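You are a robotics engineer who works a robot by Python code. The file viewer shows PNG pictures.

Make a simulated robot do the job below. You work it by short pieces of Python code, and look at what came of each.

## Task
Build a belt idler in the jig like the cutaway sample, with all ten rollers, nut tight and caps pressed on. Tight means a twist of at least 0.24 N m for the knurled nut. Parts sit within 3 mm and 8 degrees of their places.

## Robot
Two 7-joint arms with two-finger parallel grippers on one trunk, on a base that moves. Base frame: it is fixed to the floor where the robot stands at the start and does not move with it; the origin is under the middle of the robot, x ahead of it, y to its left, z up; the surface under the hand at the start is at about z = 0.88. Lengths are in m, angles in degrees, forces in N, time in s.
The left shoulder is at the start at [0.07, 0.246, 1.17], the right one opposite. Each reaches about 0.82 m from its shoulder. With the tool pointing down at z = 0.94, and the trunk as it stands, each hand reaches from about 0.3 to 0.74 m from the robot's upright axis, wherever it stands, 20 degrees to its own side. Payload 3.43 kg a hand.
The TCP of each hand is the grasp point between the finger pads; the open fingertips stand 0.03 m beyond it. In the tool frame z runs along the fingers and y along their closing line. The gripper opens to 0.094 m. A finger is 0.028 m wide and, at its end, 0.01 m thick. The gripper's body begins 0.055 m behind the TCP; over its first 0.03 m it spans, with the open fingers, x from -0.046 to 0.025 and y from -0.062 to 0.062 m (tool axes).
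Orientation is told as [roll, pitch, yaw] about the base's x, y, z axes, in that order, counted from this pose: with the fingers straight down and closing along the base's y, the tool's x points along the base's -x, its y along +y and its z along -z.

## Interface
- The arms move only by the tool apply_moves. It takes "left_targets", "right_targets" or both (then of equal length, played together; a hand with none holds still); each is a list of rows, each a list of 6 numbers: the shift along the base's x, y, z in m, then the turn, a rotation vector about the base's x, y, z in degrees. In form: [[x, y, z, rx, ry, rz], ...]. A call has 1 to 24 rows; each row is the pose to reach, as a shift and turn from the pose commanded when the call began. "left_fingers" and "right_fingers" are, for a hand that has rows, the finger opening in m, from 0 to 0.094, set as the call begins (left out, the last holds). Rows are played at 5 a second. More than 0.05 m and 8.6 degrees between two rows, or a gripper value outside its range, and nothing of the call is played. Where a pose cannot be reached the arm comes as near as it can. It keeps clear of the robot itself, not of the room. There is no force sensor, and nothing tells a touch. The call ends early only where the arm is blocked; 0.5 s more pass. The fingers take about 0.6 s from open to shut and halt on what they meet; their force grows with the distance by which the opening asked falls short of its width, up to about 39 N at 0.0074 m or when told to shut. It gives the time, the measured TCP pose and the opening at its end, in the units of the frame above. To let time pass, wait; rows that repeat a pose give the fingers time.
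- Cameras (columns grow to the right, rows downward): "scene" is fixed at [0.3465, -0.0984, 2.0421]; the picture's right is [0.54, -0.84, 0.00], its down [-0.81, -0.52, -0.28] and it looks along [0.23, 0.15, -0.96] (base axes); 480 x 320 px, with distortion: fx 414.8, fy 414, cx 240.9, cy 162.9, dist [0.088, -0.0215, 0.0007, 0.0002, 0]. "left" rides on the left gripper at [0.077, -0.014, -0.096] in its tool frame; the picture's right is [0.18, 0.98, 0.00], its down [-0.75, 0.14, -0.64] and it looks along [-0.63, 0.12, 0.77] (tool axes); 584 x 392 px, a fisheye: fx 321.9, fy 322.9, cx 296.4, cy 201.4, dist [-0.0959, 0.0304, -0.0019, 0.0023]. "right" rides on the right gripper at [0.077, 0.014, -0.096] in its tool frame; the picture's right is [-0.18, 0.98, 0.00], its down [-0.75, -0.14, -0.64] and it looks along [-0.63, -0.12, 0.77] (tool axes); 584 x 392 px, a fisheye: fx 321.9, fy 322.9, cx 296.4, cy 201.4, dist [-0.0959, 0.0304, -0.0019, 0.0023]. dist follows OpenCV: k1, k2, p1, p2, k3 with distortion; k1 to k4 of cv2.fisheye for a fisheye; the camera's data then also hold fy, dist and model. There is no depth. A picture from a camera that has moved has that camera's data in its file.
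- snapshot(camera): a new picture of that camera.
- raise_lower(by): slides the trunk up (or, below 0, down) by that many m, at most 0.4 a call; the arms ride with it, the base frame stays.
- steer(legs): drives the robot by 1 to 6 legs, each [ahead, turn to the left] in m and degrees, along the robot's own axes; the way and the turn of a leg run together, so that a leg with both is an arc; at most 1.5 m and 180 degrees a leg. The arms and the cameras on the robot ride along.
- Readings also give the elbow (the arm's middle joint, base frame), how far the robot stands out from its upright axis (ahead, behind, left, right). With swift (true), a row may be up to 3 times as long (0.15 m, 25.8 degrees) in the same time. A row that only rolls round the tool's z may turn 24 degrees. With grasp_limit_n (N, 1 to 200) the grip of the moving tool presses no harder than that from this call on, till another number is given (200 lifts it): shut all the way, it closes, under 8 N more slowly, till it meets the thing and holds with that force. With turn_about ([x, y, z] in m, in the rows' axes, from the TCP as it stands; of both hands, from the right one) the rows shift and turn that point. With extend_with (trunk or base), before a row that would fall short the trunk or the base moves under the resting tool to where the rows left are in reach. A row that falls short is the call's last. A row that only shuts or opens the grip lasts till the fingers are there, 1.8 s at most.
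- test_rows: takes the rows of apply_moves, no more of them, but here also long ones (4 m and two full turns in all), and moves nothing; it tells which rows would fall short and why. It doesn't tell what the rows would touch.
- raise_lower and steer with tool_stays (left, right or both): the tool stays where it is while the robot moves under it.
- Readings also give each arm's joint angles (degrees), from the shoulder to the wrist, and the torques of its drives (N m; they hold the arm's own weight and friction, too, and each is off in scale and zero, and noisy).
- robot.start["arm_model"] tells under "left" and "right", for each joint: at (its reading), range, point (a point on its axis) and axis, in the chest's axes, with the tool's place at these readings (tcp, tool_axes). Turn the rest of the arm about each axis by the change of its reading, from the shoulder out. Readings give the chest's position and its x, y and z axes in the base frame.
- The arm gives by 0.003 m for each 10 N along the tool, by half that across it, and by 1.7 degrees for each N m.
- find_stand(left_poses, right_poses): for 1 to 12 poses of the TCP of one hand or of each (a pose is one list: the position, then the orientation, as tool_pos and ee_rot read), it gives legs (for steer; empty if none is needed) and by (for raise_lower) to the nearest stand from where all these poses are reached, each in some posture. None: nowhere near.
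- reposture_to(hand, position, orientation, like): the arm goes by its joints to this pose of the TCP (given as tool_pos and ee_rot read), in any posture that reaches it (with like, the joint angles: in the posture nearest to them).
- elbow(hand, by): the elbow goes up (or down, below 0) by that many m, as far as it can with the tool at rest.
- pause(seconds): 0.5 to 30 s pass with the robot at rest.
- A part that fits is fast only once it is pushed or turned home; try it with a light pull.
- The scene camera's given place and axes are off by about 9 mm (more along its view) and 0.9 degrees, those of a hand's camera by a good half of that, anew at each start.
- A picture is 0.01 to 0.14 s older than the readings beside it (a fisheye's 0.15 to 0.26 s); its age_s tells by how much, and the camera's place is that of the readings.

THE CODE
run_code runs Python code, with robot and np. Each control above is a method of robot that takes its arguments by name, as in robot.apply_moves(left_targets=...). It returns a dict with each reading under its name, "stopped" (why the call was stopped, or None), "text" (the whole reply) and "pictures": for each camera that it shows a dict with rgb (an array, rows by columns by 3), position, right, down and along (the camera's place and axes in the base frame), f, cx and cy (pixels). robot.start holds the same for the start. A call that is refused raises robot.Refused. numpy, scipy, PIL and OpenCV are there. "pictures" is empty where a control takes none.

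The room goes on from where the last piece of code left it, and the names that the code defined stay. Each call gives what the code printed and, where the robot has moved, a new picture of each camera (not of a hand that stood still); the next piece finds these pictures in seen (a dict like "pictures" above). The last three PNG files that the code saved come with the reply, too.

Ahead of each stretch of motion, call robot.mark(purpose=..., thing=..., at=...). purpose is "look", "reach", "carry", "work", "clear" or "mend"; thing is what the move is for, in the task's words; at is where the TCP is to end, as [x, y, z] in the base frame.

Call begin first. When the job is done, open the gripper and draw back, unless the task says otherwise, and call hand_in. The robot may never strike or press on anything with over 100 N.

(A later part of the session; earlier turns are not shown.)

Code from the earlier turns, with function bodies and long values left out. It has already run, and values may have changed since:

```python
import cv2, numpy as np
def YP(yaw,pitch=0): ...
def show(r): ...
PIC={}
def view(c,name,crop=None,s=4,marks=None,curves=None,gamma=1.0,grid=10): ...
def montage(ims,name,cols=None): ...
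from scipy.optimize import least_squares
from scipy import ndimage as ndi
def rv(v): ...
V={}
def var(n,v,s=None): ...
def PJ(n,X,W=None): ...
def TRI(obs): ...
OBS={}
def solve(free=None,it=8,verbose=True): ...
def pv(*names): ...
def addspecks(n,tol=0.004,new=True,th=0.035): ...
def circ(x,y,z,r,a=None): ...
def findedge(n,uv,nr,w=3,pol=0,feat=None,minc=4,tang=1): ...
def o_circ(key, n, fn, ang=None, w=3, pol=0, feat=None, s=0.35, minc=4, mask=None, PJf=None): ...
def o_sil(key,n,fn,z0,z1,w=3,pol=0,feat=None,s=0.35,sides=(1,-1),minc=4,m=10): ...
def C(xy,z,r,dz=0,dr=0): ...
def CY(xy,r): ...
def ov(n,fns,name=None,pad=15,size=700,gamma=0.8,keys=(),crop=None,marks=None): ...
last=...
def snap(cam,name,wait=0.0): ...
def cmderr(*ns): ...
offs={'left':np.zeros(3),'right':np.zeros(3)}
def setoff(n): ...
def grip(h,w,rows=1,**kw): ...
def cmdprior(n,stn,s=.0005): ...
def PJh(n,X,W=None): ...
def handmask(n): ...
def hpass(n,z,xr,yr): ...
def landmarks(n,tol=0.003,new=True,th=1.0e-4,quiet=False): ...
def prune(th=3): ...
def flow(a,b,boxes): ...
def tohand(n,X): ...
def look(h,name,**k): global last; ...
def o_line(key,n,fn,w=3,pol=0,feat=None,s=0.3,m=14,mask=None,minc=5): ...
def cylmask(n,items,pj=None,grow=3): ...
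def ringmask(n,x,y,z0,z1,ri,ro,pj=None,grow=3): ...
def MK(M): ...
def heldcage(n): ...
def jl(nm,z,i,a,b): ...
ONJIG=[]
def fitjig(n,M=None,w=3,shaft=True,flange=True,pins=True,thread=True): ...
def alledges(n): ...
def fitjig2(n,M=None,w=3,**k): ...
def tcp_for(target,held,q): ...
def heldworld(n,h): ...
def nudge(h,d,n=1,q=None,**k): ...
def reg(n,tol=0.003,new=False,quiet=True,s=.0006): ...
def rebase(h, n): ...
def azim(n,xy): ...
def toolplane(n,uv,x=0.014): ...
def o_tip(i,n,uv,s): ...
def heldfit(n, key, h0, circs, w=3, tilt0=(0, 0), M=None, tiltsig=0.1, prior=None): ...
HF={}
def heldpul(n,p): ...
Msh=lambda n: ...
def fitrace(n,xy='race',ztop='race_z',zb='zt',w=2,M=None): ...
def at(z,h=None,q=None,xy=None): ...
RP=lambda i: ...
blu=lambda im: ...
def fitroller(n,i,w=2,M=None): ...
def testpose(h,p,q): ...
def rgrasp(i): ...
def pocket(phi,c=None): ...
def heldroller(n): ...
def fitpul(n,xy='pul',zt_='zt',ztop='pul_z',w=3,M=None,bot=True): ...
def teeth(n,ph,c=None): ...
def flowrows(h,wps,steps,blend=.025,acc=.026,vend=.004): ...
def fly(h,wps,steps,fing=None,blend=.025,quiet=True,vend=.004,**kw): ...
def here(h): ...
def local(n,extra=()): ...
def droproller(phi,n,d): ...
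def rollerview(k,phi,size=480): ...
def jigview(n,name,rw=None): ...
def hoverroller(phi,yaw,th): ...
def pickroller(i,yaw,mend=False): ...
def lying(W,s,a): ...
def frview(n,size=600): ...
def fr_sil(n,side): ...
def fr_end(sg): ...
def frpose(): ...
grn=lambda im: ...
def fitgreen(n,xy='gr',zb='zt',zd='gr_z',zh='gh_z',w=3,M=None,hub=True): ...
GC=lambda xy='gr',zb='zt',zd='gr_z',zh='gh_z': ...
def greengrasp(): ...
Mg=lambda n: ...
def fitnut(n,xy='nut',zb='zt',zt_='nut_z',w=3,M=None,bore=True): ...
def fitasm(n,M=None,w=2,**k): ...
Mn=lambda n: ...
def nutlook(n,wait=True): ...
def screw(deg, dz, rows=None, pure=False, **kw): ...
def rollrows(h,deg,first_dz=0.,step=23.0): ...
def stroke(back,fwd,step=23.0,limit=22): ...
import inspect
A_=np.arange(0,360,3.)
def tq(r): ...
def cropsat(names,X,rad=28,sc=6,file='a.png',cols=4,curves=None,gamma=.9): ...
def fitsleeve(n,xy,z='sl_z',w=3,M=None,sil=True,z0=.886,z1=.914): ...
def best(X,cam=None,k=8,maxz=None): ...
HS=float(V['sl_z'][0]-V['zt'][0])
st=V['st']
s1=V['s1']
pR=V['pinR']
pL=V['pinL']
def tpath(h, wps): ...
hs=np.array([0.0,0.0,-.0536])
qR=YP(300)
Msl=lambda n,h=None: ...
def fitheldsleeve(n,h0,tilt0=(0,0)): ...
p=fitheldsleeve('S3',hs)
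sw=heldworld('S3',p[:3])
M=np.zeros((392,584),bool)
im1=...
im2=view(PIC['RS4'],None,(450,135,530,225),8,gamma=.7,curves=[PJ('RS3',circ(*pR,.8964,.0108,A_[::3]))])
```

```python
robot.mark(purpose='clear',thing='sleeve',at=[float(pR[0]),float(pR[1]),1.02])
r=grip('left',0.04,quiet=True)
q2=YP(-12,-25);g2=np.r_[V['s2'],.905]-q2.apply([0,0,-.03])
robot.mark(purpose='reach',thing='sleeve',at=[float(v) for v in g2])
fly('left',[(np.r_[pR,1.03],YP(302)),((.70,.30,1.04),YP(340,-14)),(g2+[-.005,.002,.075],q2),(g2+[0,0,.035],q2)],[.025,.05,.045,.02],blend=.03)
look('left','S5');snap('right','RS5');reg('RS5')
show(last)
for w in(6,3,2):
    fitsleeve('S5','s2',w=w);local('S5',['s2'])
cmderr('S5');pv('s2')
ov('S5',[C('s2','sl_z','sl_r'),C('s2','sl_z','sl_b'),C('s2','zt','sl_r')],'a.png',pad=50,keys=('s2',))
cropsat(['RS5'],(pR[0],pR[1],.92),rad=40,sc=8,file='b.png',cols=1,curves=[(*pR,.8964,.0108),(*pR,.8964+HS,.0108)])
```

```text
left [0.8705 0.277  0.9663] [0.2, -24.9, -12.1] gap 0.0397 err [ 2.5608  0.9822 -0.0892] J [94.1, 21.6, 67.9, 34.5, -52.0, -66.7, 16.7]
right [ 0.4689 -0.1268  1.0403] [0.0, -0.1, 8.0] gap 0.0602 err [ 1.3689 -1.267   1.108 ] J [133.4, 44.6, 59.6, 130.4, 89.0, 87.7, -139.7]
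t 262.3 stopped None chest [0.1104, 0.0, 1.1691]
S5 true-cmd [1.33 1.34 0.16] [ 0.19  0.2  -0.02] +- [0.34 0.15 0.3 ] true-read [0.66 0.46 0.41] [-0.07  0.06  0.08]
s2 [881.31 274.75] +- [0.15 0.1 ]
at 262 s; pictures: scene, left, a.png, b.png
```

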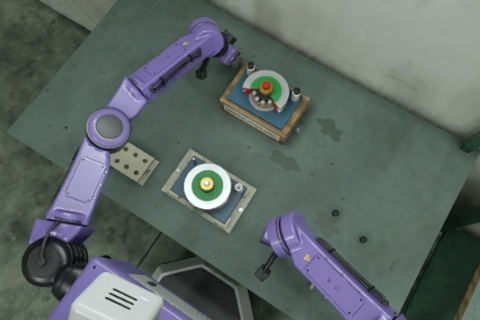

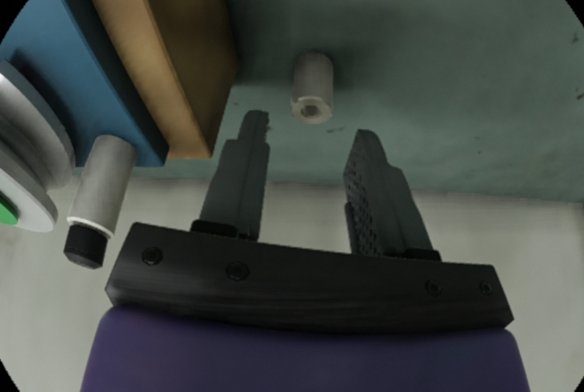

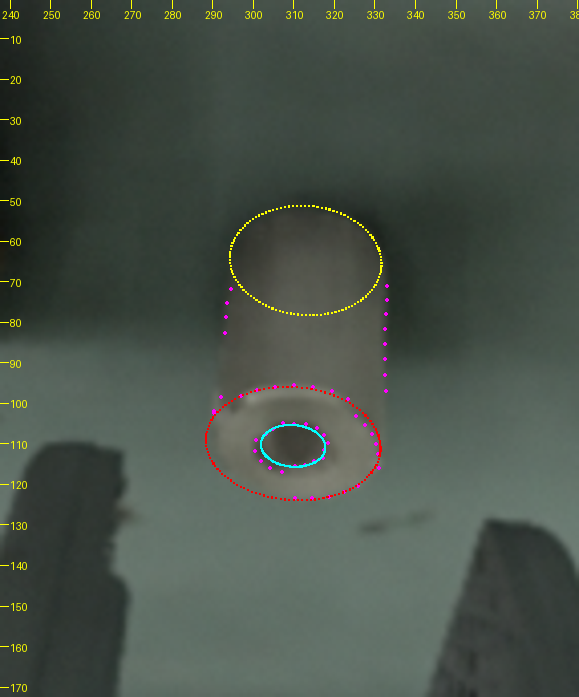

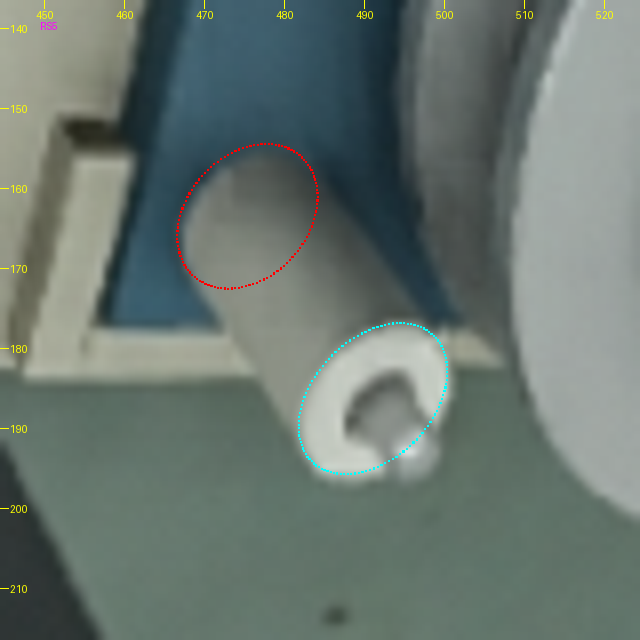

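```python
offs['left']=np.array([.0013,.0013,.0004])
g2=np.r_[V['s2'],.9045]-q2.apply([0,0,-.03])
fly('left',[(g2,q2)],[.016])
r=grip('left',0.0,quiet=True,grasp_limit_n=28);print(r['left_finger_gap'])
snap('left','S6');reg('S6')
addspecks('S6',.004,False);local('S6')
cmderr('S6')
hs2=tohand('S6',np.r_[V['s2'],V['zt']])[0];print(hs2)
ov('S6',[C('s2','sl_z','sl_r'),C('s2','sl_z','sl_b'),C('s2','zt','sl_r')],'a.png',pad=30,gamma=.6)
view(PIC['S5'],'b.png',(30,110,170,290),6,gamma=.7)
```

```text
0.0211
S6 specks 6 matched 2
S6 true-cmd [1.08 0.35 1.12] [ 0.15  0.04 -0.01] +- [0.33 0.33 0.36] true-read [-0.54 -0.44  0.43] [-0.05 -0.08  0.07]
[-0.0102  0.0009 -0.0521]
at 265 s; pictures: scene, left, a.png, b.png
```

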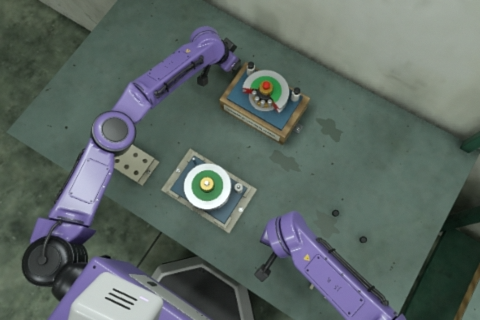

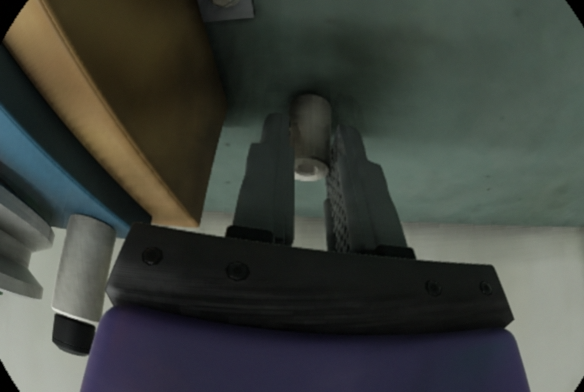

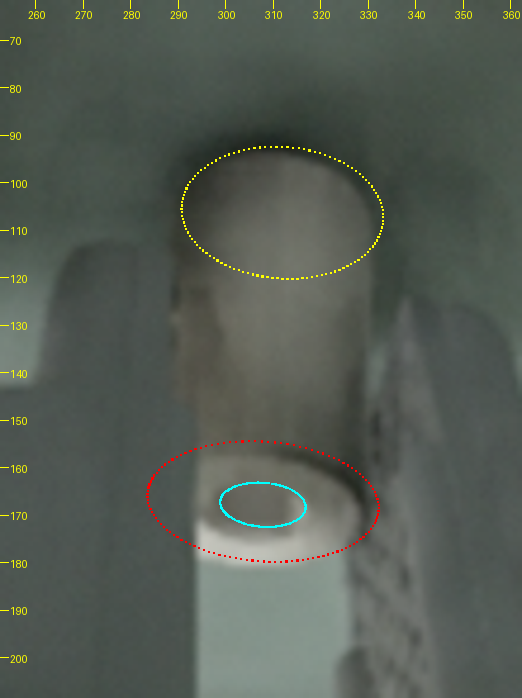

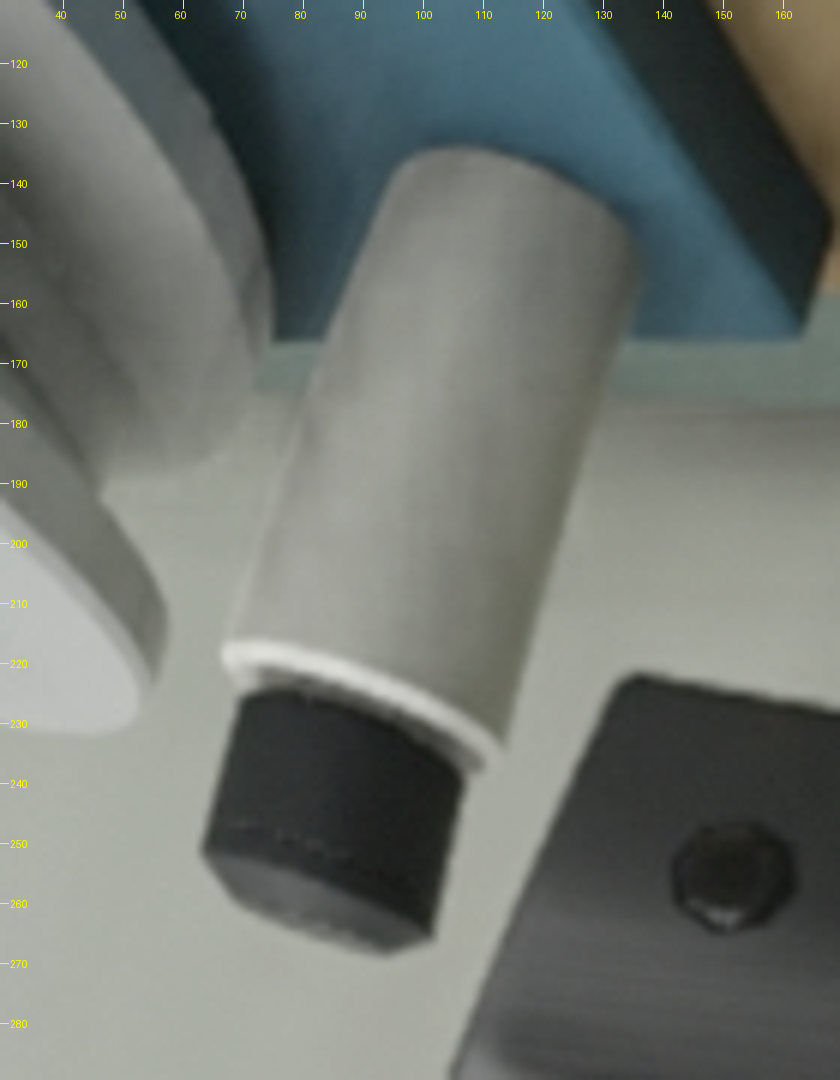

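```python
hs2=np.array([-.0099,0,-.0523]);qL=YP(240,-25);offs['left']=np.array([.0014,.0009,.001])
robot.mark(purpose='carry',thing='sleeve',at=[float(v) for v in at(.897,hs2,qL,pL)])
fly('left',[(g2+[0,.002,.10],q2),((.76,.30,1.04),YP(335,-25)),(at(.975,hs2,qL,pL),YP(243,-25)),(at(.9495,hs2,qL,pL),qL)],[.03,.05,.05,.014],blend=.025)
look('left','S7');snap('right','RS7');reg('RS7')
show(last)
view(PIC['S7'],'a.png',(190,0,430,240),4,gamma=.7)
cropsat(['RS7'],(pL[0],pL[1],.95),rad=40,sc=10,file='b.png',cols=1)
```

```text
left [0.5565 0.2044 1.0009] [0.1, -25.1, -120.0] gap 0.0209 err [ 0.4449 -0.2927  0.8162] J [102.4, 62.0, 76.2, 107.6, -32.0, -95.3, -49.7]
right [ 0.4688 -0.1267  1.0403] [0.0, -0.2, 8.0] gap 0.0602 err [ 1.2689 -1.167   1.108 ] J [133.1, 44.7, 59.9, 130.4, 88.7, 88.0, -139.7]
t 269.6 stopped None chest [0.1103, 0.0001, 1.1689]
at 270 s; pictures: scene, left, a.png, b.png
```

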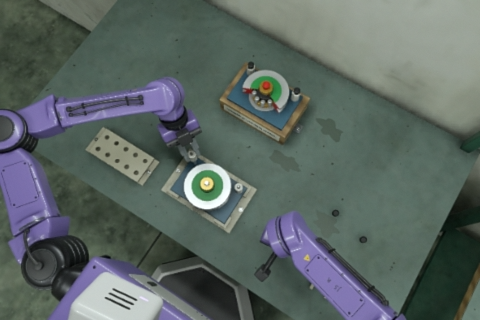

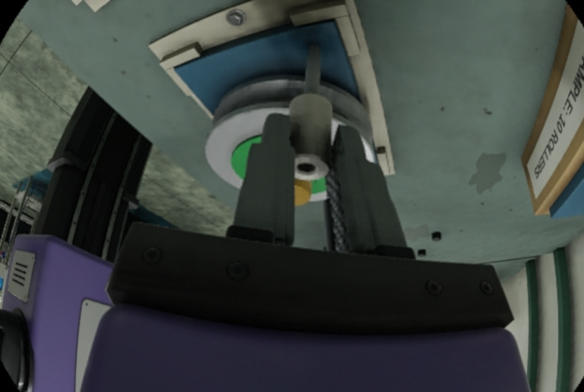

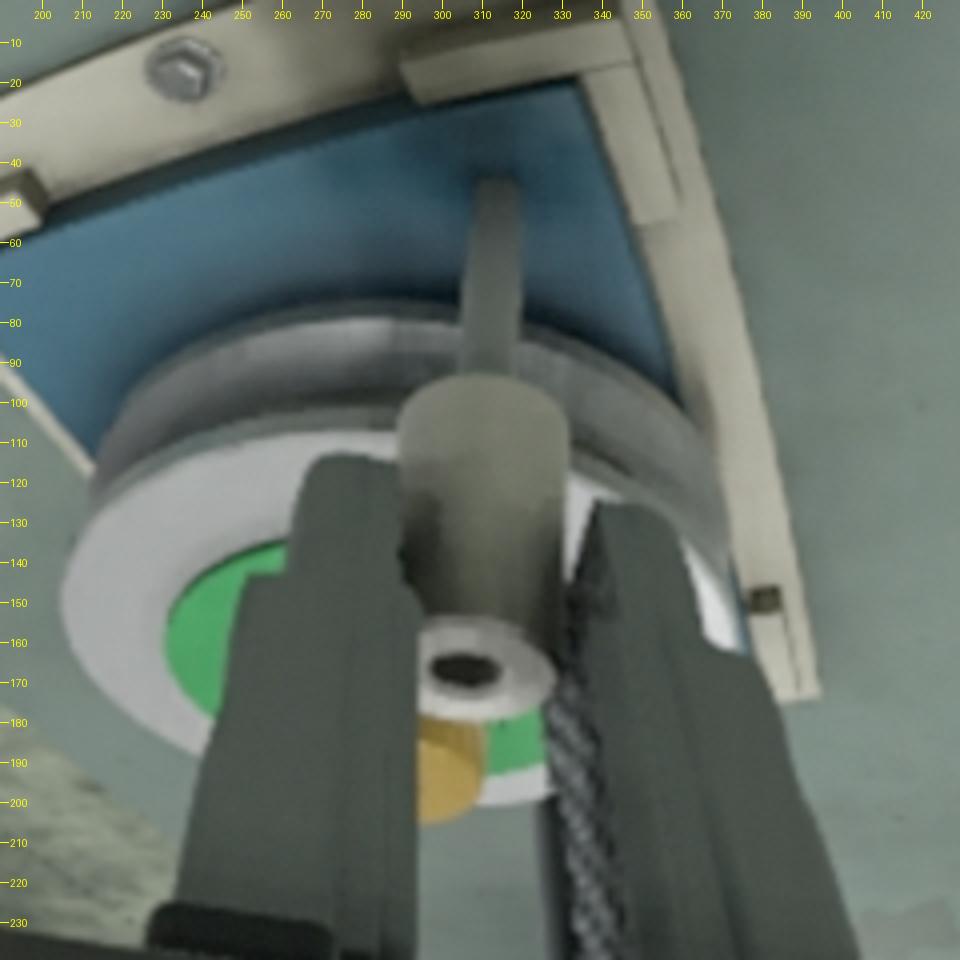

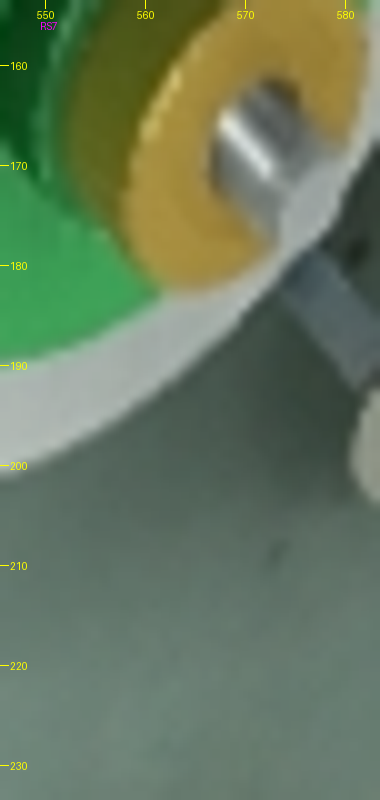

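```python
n='S7'
Rt2=(qL.inv()).as_matrix()  # world->hand (nominal)
axh=Rt2@np.array([0,0,1.]);print(axh)
def slpts(n,b,ax_,dz,r_,ang=A_):
    e2=np.array([0,1.,0]);e1=np.cross(e2,ax_);e1/=np.linalg.norm(e1);e2=np.cross(ax_,e1);a=np.radians(ang)
    return PJh(n,b+ax_*dz+r_*(np.cos(a)[:,None]*e1+np.sin(a)[:,None]*e2))
M=np.zeros((392,584),np.uint8);cv2.fillConvexPoly(M,cv2.convexHull(np.vstack([slpts(n,hs2,axh,0,.011),slpts(n,hs2,axh,HS,.011)]).astype(np.int32)),1);M=ndi.binary_dilation(M>0,iterations=3)
for w in(4,2,2): fitasm(n,M,w);o_sil('pinLs',n,CY('pinL','pin_r'),.903,.930,w=min(w,3),s=.4);local(n)
cmderr(n)
t0=np.array([0,np.arctan2(axh[0],axh[2])])
def hf2(n,h0,t0):
    def pts(p,dz,r_,a): return p[:3]+circ(0,0,dz,r_,a)@rv(np.array([p[3],p[4],0])).T
    p=np.r_[h0,t0];Mh=handmask(n)
    for ww in(3,2):
        E_=[]
        for dz,r_,a,pol,s in[(.0008,.0108,180+np.arange(-60,91,6.),0,.5),(HS-.001,.0108,np.arange(-30,70,8.),0,.5),(HS-.001,.0108,180+np.arange(-60,30,8.),-1,.5),(HS-.0006,.0047,np.arange(0,360,20.),1,.6)]:
            uv=PJh(n,pts(p,dz,r_,a));tg=PJh(n,pts(p,dz,r_,a+.5))-uv;tg/=np.linalg.norm(tg,axis=1)[:,None]
            nr=np.c_[tg[:,1],-tg[:,0]];nr*=np.sign((nr*(PJh(n,pts(p,dz,r_*1.02,a))-uv)).sum(1))[:,None]
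            e,i=findedge(n,uv,nr,ww,pol,None);k=np.array([MK(Mh)(*q) for q in e],bool)
            if k.sum(): E_.append((dz,r_,a[i][k],e[k],nr[i][k],s))
        def res(p): return np.concatenate([((PJh(n,pts(p,dz,r_,a))-e)*nr).sum(1)/s for dz,r_,a,e,nr,s in E_]+[(p[3:]-t0)/.015,[np.dot(p[:3]-h0,axh)/.0004]])
        q=least_squares(res,p,loss='soft_l1',x_scale=[1e-3]*3+[1e-2]*2);p=q.x
    print((p[:3]*1000).round(2),np.degrees(p[3:]).round(2),np.degrees(t0),np.sqrt(np.mean(q.fun**2)))
    return p,[PJh(n,pts(p,dz,r_,A_[::3])) for dz,r_ in[(.0008,.0108),(HS-.001,.0108),(HS-.0006,.0047)]],np.vstack([e[3] for e in E_])
p,cv_,mk_=hf2(n,hs2,t0)
sw=heldworld(n,p[:3]);print('sleeve bottom - pin top',(sw-np.r_[pL,.945])*1000)
view(PIC[n],'a.png',(270,30,350,190),7,gamma=.7,curves=cv_+[PJ(n,circ(*pL,z,.0038,A_[::4])) for z in(.8964,.915,.93)],marks=mk_)
```

```text
[0.4226 0.     0.9063]
S7 true-cmd [1.28 0.55 1.04] [-0.12  0.02  0.09] +- [0.15 0.13 0.11] true-read [ 0.86 -0.26  0.33] [0.06 0.11 0.02]
[-11.99  -0.46 -47.83] [ 0.04 24.49] [ 0. 25.] 1.5716876316831327
sleeve bottom - pin top [1.3594 3.0458 7.7312]
at 270 s; pictures: a.png
```

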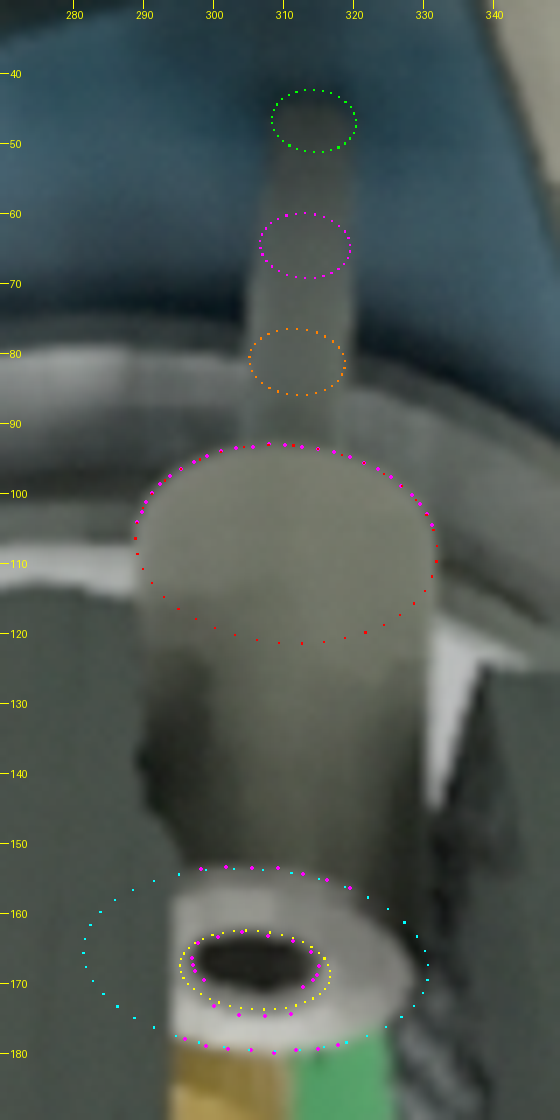

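```python
src=inspect.getsource(hf2).replace('.0108','.0111').replace('np.dot(p[:3]-h0,axh)/.0004]','np.dot(p[:3]-h0,axh)/.0008]*16').replace('(HS-.001,.0111,np.arange(-30,70,8.),0,.5)','(HS,.0104,np.arange(-30,70,8.),0,.5)')
exec(src)
p,cv_,mk_=hf2(n,hs2,t0)
sw=heldworld(n,p[:3]);print('sleeve bottom - pin top',(sw-np.r_[pL,.945])*1000)
im1=view(PIC[n],None,(270,30,350,190),7,gamma=.7,curves=cv_+[PJ(n,circ(*pL,z,.0038,A_[::4])) for z in(.8964,.915,.93)],marks=mk_)
im2=view(PIC['S6'],None,(270,30,350,190),7,gamma=.5,curves=cv_)
montage([im1,im2],'a.png')
```

```text
[-10.52   0.03 -51.7 ] [-0.14 26.28] [ 0. 25.] 1.0319788505519585
sleeve bottom - pin top [0.3073 0.2262 4.8432]
at 270 s; pictures: a.png
```

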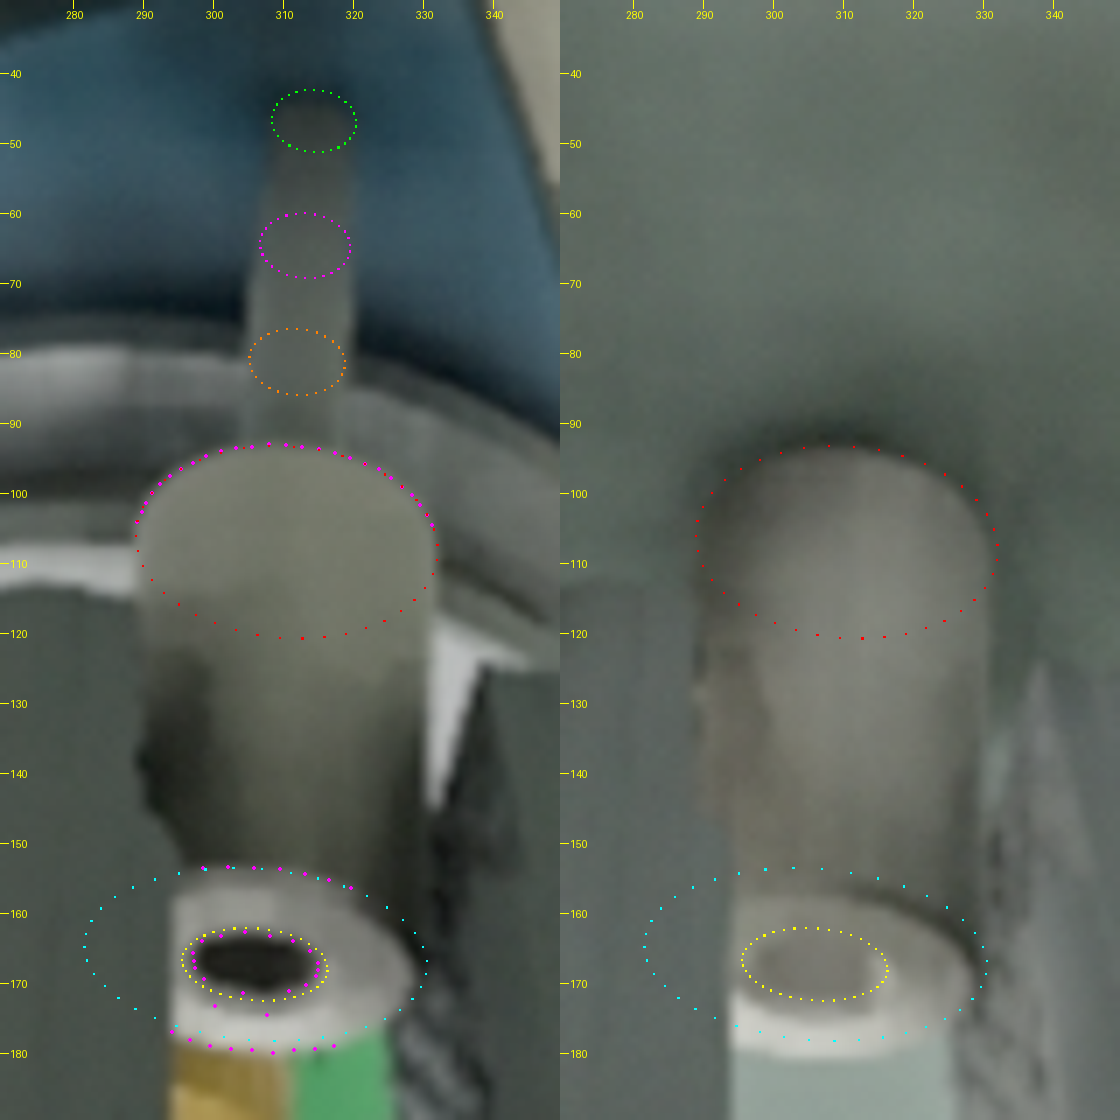

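```python
hs2=np.array([-.0103,0,-.0520]);offs['left']=np.array([.0013,.0007,.001])
fly('left',[(at(.941,hs2,qL,pL),qL),(at(.8972,hs2,qL,pL),qL)],[.005,.011],blend=.003)
look('left','S8')
for w in(4,2,2): fitasm('S8',M,w);local('S8')
cmderr('S8');show(last);print(heldworld('S8',hs2),last['left_joint torques'])
view(PIC['S8'],'a.png',(260,60,360,200),7,gamma=.6,curves=cv_+[PJ('S8',circ(*pL,.8964,.0111,A_[::4])),PJ('S8',circ(*pL,.945,.0025,A_[::4]))])
```

```text
S8 true-cmd [1.24 0.64 1.51] [-0.14 -0.    0.17] +- [0.18 0.11 0.1 ] true-read [ 0.53 -1.99 -0.18] [ 0.06  0.02 -0.03]
left [0.557  0.2061 0.9497] [0.1, -25.1, -120.0] gap 0.0209 err [1.0896 1.631  2.019 ] J [97.4, 61.3, 73.5, 106.9, -38.5, -87.9, -55.0]
right [ 0.4686 -0.1268  1.0404] [0.0, -0.2, 8.0] gap 0.0602 err [ 1.0689 -1.267   1.208 ] J [133.1, 44.7, 59.9, 130.4, 88.7, 88.0, -139.7]
t 271.8 stopped None chest [0.1101, 0.0, 1.169]
[0.5509 0.194  0.8977] [14.4, -0.96, 7.19, -0.21, 0.39, 0.34, 0.24]
at 272 s; pictures: scene, left, a.png
```

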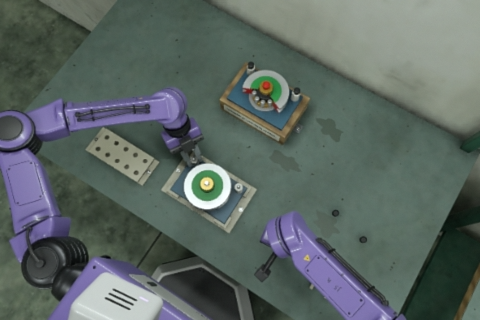

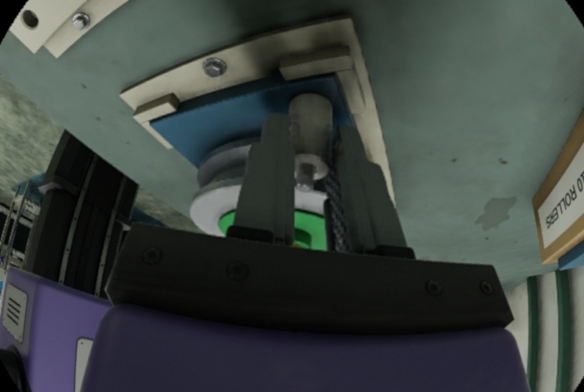

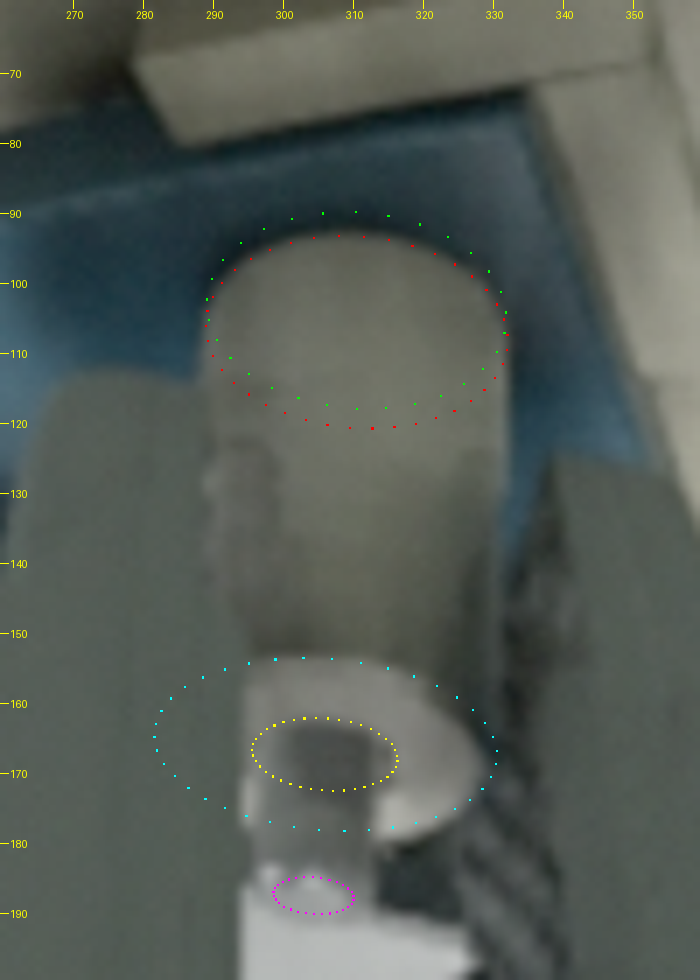

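```python
def inview(cam_pic,p,q,X):
    return PJh(cam_pic,q.inv().apply(np.array(X)-np.array(p)))
Xs=[np.r_[pL,.94],np.r_[pR,.94],np.r_[st,.975]]
for p in[(.60,.36,1.02),(.63,.35,1.02),(.57,.35,1.03)]:
    for yw in(200,215,270,290,305):
        for pt in(-25,-10):
            print(p,yw,pt,inview('S8',p,YP(yw,pt),Xs).round().astype(int).tolist())
for nm_,X in[('c1',(0.643,-0.217,.89)),('c2',(0.62,-0.313,.89)),('red',(0.498,-0.112,.89))]:
    b=best(X,k=14);print(nm_,[(n,round(float(a),1)) for a,n,_ in b])
    cropsat([n for a,n,_ in b[:8]],X,rad=22,sc=7,cols=4,file=nm_+'.png',gamma=.6)
```

```text
(0.6, 0.36, 1.02) 200 -25 [[439, 181], [502, 219], [450, 244]]
(0.6, 0.36, 1.02) 200 -10 [[433, 218], [498, 254], [449, 284]]
(0.6, 0.36, 1.02) 215 -25 [[395, 191], [446, 233], [395, 252]]
(0.6, 0.36, 1.02) 215 -10 [[390, 234], [443, 279], [393, 300]]
(0.6, 0.36, 1.02) 270 -25 [[229, 181], [232, 230], [191, 232]]
(0.6, 0.36, 1.02) 270 -10 [[222, 230], [224, 290], [182, 287]]
(0.6, 0.36, 1.02) 290 -25 [[173, 159], [156, 209], [121, 207]]
(0.6, 0.36, 1.02) 290 -10 [[166, 205], [147, 265], [111, 254]]
(0.6, 0.36, 1.02) 305 -25 [[134, 137], [103, 186], [71, 181]]
(0.6, 0.36, 1.02) 305 -10 [[128, 177], [94, 236], [63, 219]]
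(0.63, 0.35, 1.02) 200 -25 [[409, 190], [480, 224], [425, 249]]
(0.63, 0.35, 1.02) 200 -10 [[404, 231], [477, 264], [424, 293]]
(0.63, 0.35, 1.02) 215 -25 [[364, 195], [424, 235], [369, 254]]
(0.63, 0.35, 1.02) 215 -10 [[359, 242], [421, 284], [367, 305]]
(0.63, 0.35, 1.02) 270 -25 [[199, 171], [210, 224], [165, 225]]
(0.63, 0.35, 1.02) 270 -10 [[191, 220], [202, 284], [156, 278]]
(0.63, 0.35, 1.02) 290 -25 [[145, 145], [137, 201], [96, 196]]
(0.63, 0.35, 1.02) 290 -10 [[138, 187], [127, 254], [87, 240]]
(0.63, 0.35, 1.02) 305 -25 [[109, 118], [85, 175], [48, 167]]
(0.63, 0.35, 1.02) 305 -10 [[105, 153], [76, 221], [41, 200]]
(0.57, 0.35, 1.03) 200 -25 [[456, 155], [516, 201], [466, 226]]
(0.57, 0.35, 1.03) 200 -10 [[447, 187], [511, 234], [464, 262]]
(0.57, 0.35, 1.03) 215 -25 [[417, 169], [463, 218], [414, 236]]
(0.57, 0.35, 1.03) 215 -10 [[410, 207], [459, 261], [411, 281]]
(0.57, 0.35, 1.03) 270 -25 [[262, 171], [254, 224], [216, 225]]
(0.57, 0.35, 1.03) 270 -10 [[255, 220], [247, 284], [209, 280]]
(0.57, 0.35, 1.03) 290 -25 [[208, 155], [180, 206], [148, 203]]
(0.57, 0.35, 1.03) 290 -10 [[200, 202], [171, 263], [139, 252]]
(0.57, 0.35, 1.03) 305 -25 [[170, 136], [127, 186], [100, 180]]
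(0.57, 0.35, 1.03) 305 -10 [[163, 180], [118, 237], [91, 222]]
c1 [('R5', 29.0), ('R4b', 29.0), ('R4', 28.3), ('R3', 19.2), ('R2', 15.9), ('R1', 15.0), ('K4d', 10.6), ('K4c', 10.6), ('G3', 10.5), ('K4b', 10.3), ('K4b2', 10.3), ('lost', 10.3), ('R6', 10.1), ('R18', 10.1)]
c2 [('R16', 21.1), ('R4b', 20.5), ('R5', 20.5), ('R4', 20.2), ('R15', 18.0), ('R3', 15.6), ('R1', 15.2), ('R18', 8.8), ('R19', 8.8), ('N72', 8.6), ('N71', 8.6), ('R17', 8.6), ('N70', 8.6), ('N6', 8.5)]
red [('R2', 21.7), ('R25', 17.1), ('RS4', 17.1), ('RS7', 17.1), ('RS5', 17.1), ('K2d', 17.1), ('R23', 17.1), ('R24', 17.1), ('RS3', 17.1), ('K2c', 17.1), ('R21', 17.1), ('R22', 17.1), ('R20', 17.1), ('R1', 16.2)]
at 272 s; pictures: c1.png, c2.png, red.png
```

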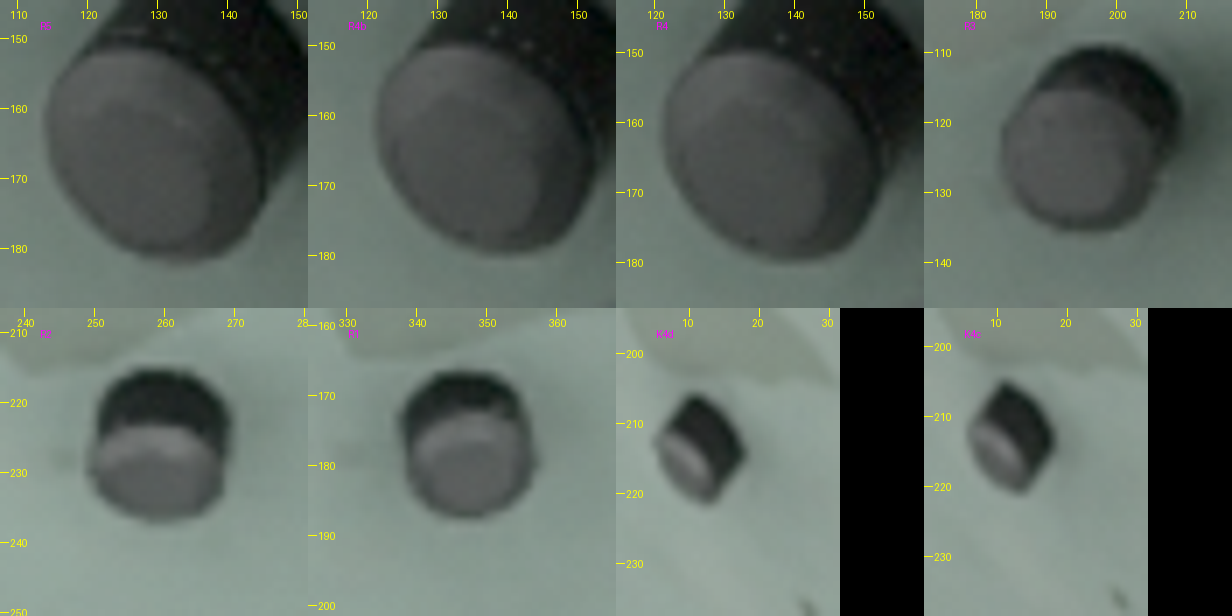

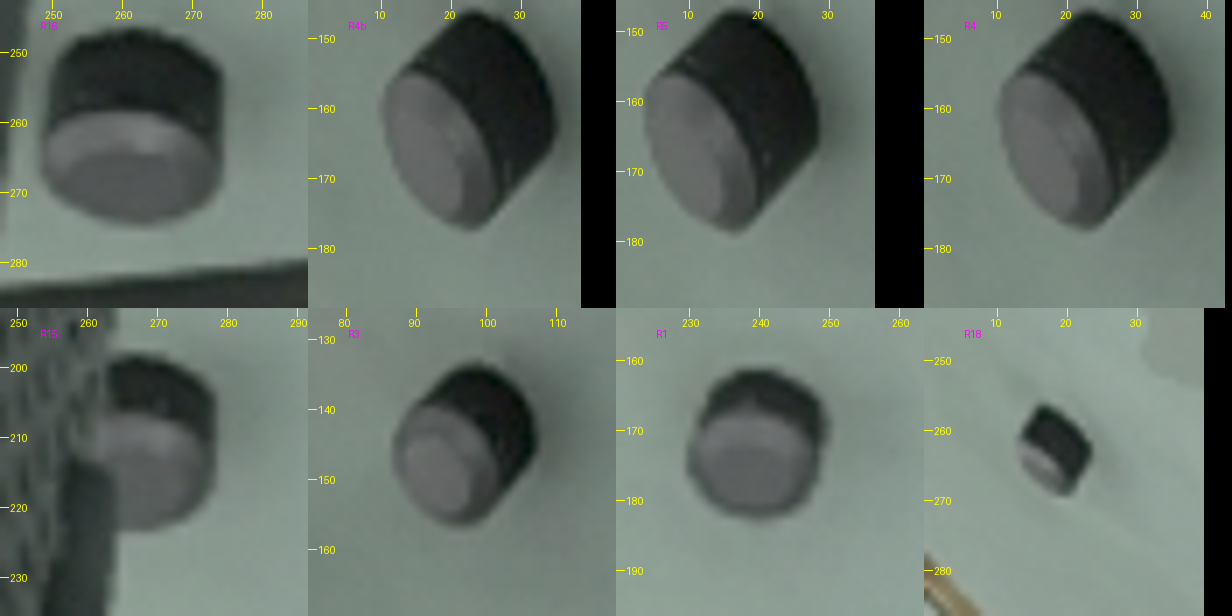

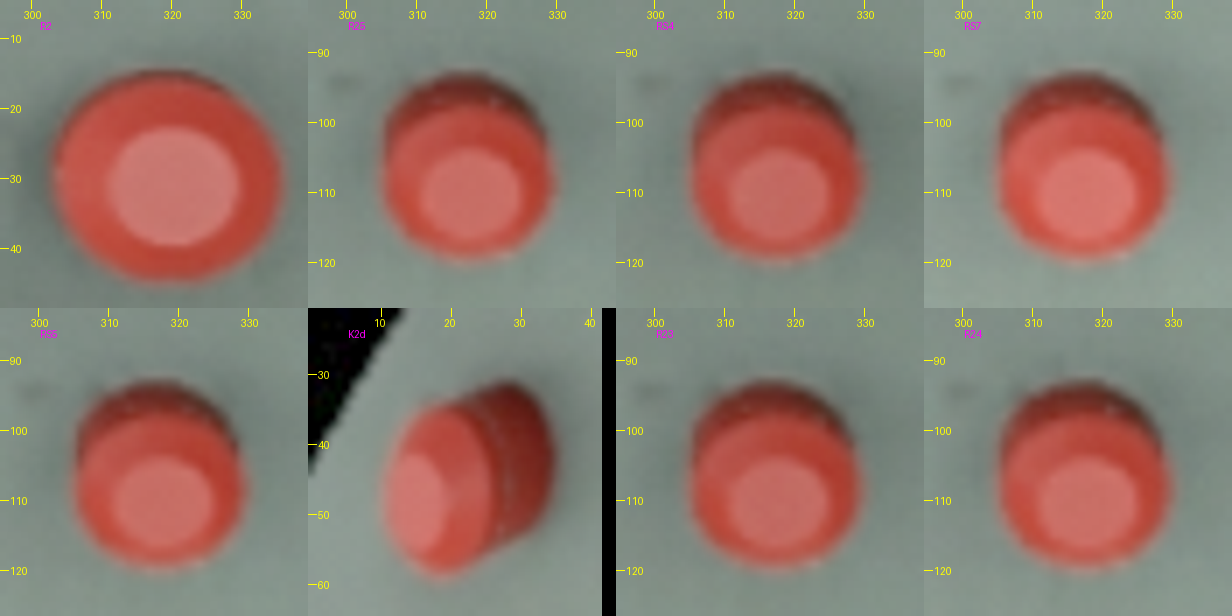

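```python
a=TRI([('R5',124.5,168.5),('R3',193.5,127),('R2',259.3,232),('R1',347.3,181.3)]);print(a)
b=TRI([('R16',261,269),('R4',16.5,167.5),('R3',92.7,148.5),('R1',239.3,177)]);print(b)
c=TRI([('R2',320,31),('R25',317.6,110),('K2d',15,48.5)]);print(c)
var('c1',a[0][:2]);var('c2',b[0][:2]);var('c3',c[0][:2])
var('cb_r',.0085);var('cb_z',a[0][2]-.002);var('cb_t',a[0][2]);var('cb_tr',.006)
var('cr_r',.0115);var('cr_z',c[0][2]-.004);var('cr_t',c[0][2]);var('cr_tr',.0065)
red=lambda im:(im[...,0].astype(float)-im[...,1]) if im.ndim==3 else im
```

```text
(array([ 0.6418, -0.2173,  0.8935]), array([0.9792, 0.43  , 0.9377, 0.5098]))
(array([ 0.6175, -0.3146,  0.8936]), array([0.2143, 0.6154, 0.6326, 0.7181]))
(array([ 0.4996, -0.1121,  0.8962]), array([0.0995, 0.3675, 0.2902]))
at 272 s; pictures: none, as the robot has not moved
```

```python
red=lambda im:(im[...,0]-im[...,1])
def fitcap(n,xy,zb='zt',zs='cb_z',r='cb_r',w=3,M=None,isred=False,near=True):
    M=handmask(n) if M is None else M|handmask(n);mk=MK(M);a0=azim(n,V[xy])
    kw=dict(pol=-1,feat=red) if isred else dict(pol=1)
    if near: o_circ(xy+'_n',n,C(xy,zb,r,dz=.0002),a0+180+np.arange(-78,79,12),w=w,mask=mk,s=.5,**kw)
    o_circ(xy+'_f',n,C(xy,zs,r),a0+np.r_[np.arange(-85,-39,9),np.arange(40,86,9)],w=w,mask=mk,s=.5,**kw)
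    o_circ(xy+'_m',n,C(xy,zs,r),a0+180+np.arange(-60,61,12),w=min(w,2),mask=mk,s=.6,pol=-1)
for w in(4,2,2):
    for n in ['R5','R4b','R3','R2','R1']: fitcap(n,'c1',w=w)
    for n in ['R16','R4b','R5','R3','R1']: fitcap(n,'c2',w=w)
    for n in ['R2','R25','RS3','K2d','S3']:
        fitcap(n,'c3',zs='cr_z',r='cr_r',w=w,isred=True)
        o_circ('c3_t',n,C('c3','cr_t','cr_tr'),np.arange(0,360,20),w=2,pol=-1,s=.5)
    solve(['c1','c2','c3','cb_r','cb_z','cr_r','cr_z','cr_t','cr_tr'])
pv('c1','c2','c3','cb_r','cb_z','cb_t','cr_r','cr_z','cr_t','cr_tr','zt')
cropsat(['R5','R3','R2','R1'],np.r_[V['c1'],.888],rad=26,sc=6,cols=4,file='a.png',gamma=.6,curves=[C('c1','zt','cb_r'),C('c1','cb_z','cb_r'),C('c1','cb_t','cb_tr')])
cropsat(['R2','R25','K2d','S3'],np.r_[V['c3'],.888],rad=22,sc=7,cols=4,file='b.png',gamma=.7,curves=[C('c3','zt','cr_r'),C('c3','cr_z','cr_r'),C('c3','cr_t','cr_tr')])
# sample sleeve + cap
var('smp',[.85,.1947]);var('smp_z0',.9595);var('smp_zs',1.009)
for w in(6,3,2):
    for n in('S5','S6'):
        a0=azim(n,V['smp'])
        o_sil('smp_s',n,CY('smp',.0111),.965,.992,w=w,s=.5,sides=(1,-1) if n=='S5' else (1,))
        o_circ('smp_n',n,C('smp','smp_z0',.0111,dz=.0008),a0+180+np.arange(-50,51,8),w=w,s=.5)
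        o_circ('smp_m',n,C('smp','smp_zs','cb_r'),a0+180+np.arange(-60,61,8),w=w,s=.6,pol=-1)
    o_sil('smp_s','L1',CY('smp',.0111),.985,.993,w=2,s=.5)
    solve(['smp','smp_z0','smp_zs'])
pv('smp','smp_z0','smp_zs')
Hc=float(V['cb_z'][0]-V['zt'][0])
cropsat(['S5','S6'],np.r_[V['smp'],.985],rad=85,sc=4,cols=2,file='c.png',gamma=.6,curves=[C('smp','smp_z0',.0111,dz=.0008),C('smp','smp_z0',.0111,dz=HS-.001),C('smp','smp_zs','cb_r'),C('smp','smp_zs','cb_r',dz=-Hc)])
```

```text
cost 303.8 N 12 bad [(('c1_n', 'R4b'), 3.5), (('c1_f', 'R4b'), 6.0), (('c2_n', 'R4b'), 6.2), (('c2_f', 'R4b'), 6.7), (('c2_m', 'R4b'), 1.9)]
cost 208.3 N 12 bad [(('c1_n', 'R4b'), 2.8), (('c1_m', 'R4b'), 2.3), (('c2_n', 'R4b'), 3.2), (('c2_f', 'R4b'), 3.1), (('c3_n', 'R25'), 1.9), (('c3_n', 'RS3'), 1.9)]
cost 198.6 N 12 bad [(('c1_n', 'R4b'), 2.8), (('c1_m', 'R4b'), 1.9), (('c2_n', 'R4b'), 3.3), (('c3_n', 'R25'), 1.9), (('c3_n', 'RS3'), 1.9)]
c1 [ 642.03 -216.85] +- [0.06 0.06]
c2 [ 617.85 -315.17] +- [0.06 0.08]
c3 [ 499.84 -112.13] +- [0.05 0.04]
cb_r [8.74] +- [0.03]
cb_z [891.56] +- [0.08]
cb_t [893.47] +- [0.]
cr_r [9.62] +- [0.04]
cr_z [892.74] +- [0.13]
cr_t [896.12] +- [0.15]
cr_tr [5.51] +- [0.05]
zt [880.81] +- [0.31]
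cost 52.0 N 3 bad [(('smp_s-1', 'S5'), 2.3), (('smp_n', 'S5'), 16.2), (('smp_s+1', 'S6'), 2.4)]
cost 29.1 N 3 bad [(('smp_n', 'S6'), 2.2)]
cost 20.6 N 3 bad []
smp [850.51 194.58] +- [0.21 0.16]
smp_z0 [957.56] +- [0.11]
smp_zs [1009.] +- [0.]
at 272 s; pictures: a.png, b.png, c.png
```

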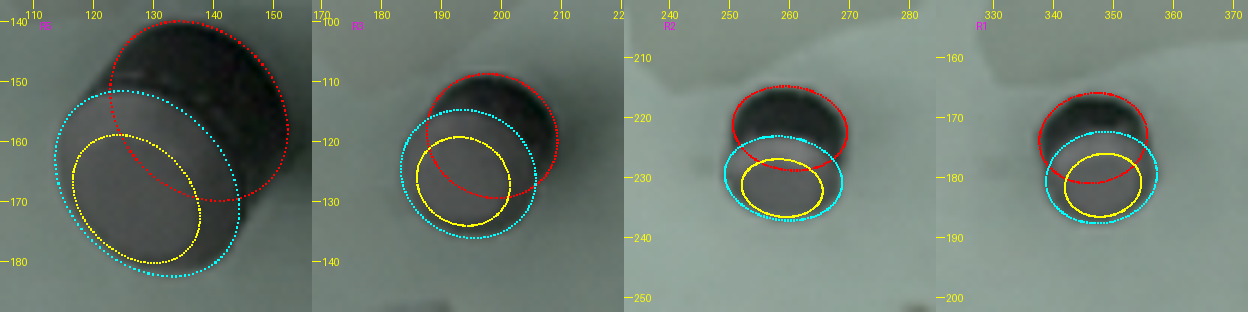

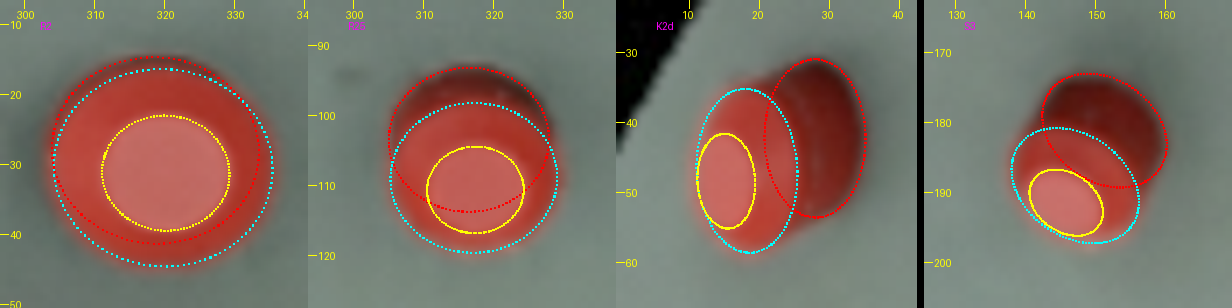

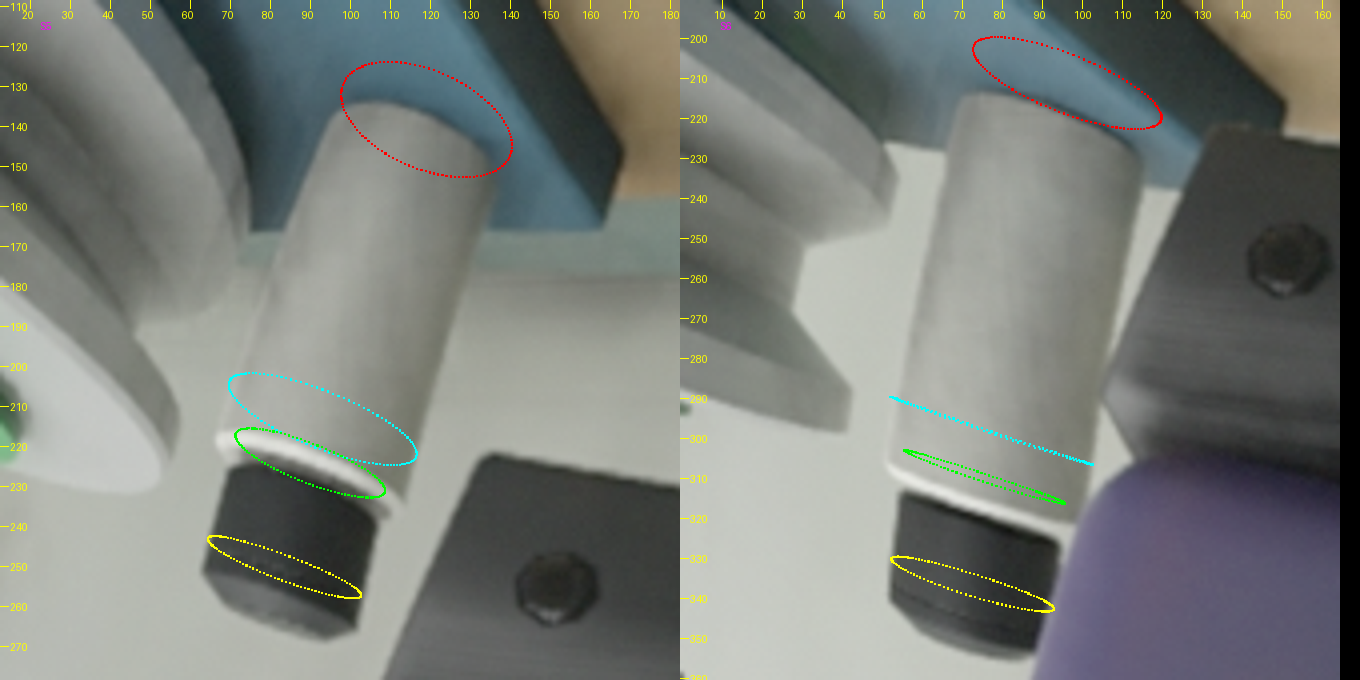

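```python
for k in list(OBS):
    if k[1]=='R4b' and k[0][:2] in('c1','c2'): OBS.pop(k)
solve(['c1','c2','cb_r','cb_z']);pv('c1','c2','cb_r','cb_z')
var('smp_z0',.9635);var('smp_zs',1.0125);var('smp_zt',1.0005);var('smp_zb',1.002)
for w in(3,2,2):
    for n in('S5','S6'):
        a0=azim(n,V['smp'])
        o_sil('smp_s',n,CY('smp',.0111),.968,.996,w=w,s=.5,sides=(1,-1) if n=='S5' else (1,))
        o_circ('smp_n',n,C('smp','smp_z0',.0111,dz=.0008),a0+180+np.arange(-50,51,8),w=w,s=.5)
        o_circ('smp_m',n,C('smp','smp_zs','cb_r'),a0+180+np.arange(-60,61,8),w=w,s=.6,pol=-1,minc=1.5)
        o_circ('smp_t',n,C('smp','smp_zt',.0111,dz=-.001),a0+180+np.arange(-50,51,8),w=w,s=.6,pol=-1)
    solve(['smp','smp_z0','smp_zs','smp_zt'])
pv('smp','smp_z0','smp_zs','smp_zt')
Hc=float(V['cb_z'][0]-V['zt'][0]);print(Hc)
cropsat(['S5','S6'],np.r_[V['smp'],1.003],rad=40,sc=8,cols=2,file='c.png',gamma=.6,curves=[C('smp','smp_zt',.0111,dz=-.001),C('smp','smp_zs','cb_r'),C('smp','smp_zs','cb_r',dz=-Hc),C('smp','smp_zs','cb_tr',dz=.002)])
cropsat(['L1','S3','S4'],np.array([.8085,.121,1.025]),rad=40,sc=6,cols=3,file='b.png',gamma=.7)
```

```text
cost 71.5 N 6 bad []
c1 [ 642.05 -216.9 ] +- [0.06 0.06]
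c2 [ 617.85 -315.16] +- [0.07 0.08]
cb_r [8.75] +- [0.03]
cb_z [891.52] +- [0.08]
cost 44.8 N 5 bad [(('smp_s-1', 'S5'), 2.1)]
cost 37.4 N 5 bad []
cost 35.4 N 5 bad []
smp [850.23 194.85] +- [0.16 0.13]
smp_z0 [963.15] +- [0.09]
smp_zs [1012.51] +- [0.07]
smp_zt [1000.49] +- [0.08]
0.010713554836822015
at 272 s; pictures: c.png, b.png
```

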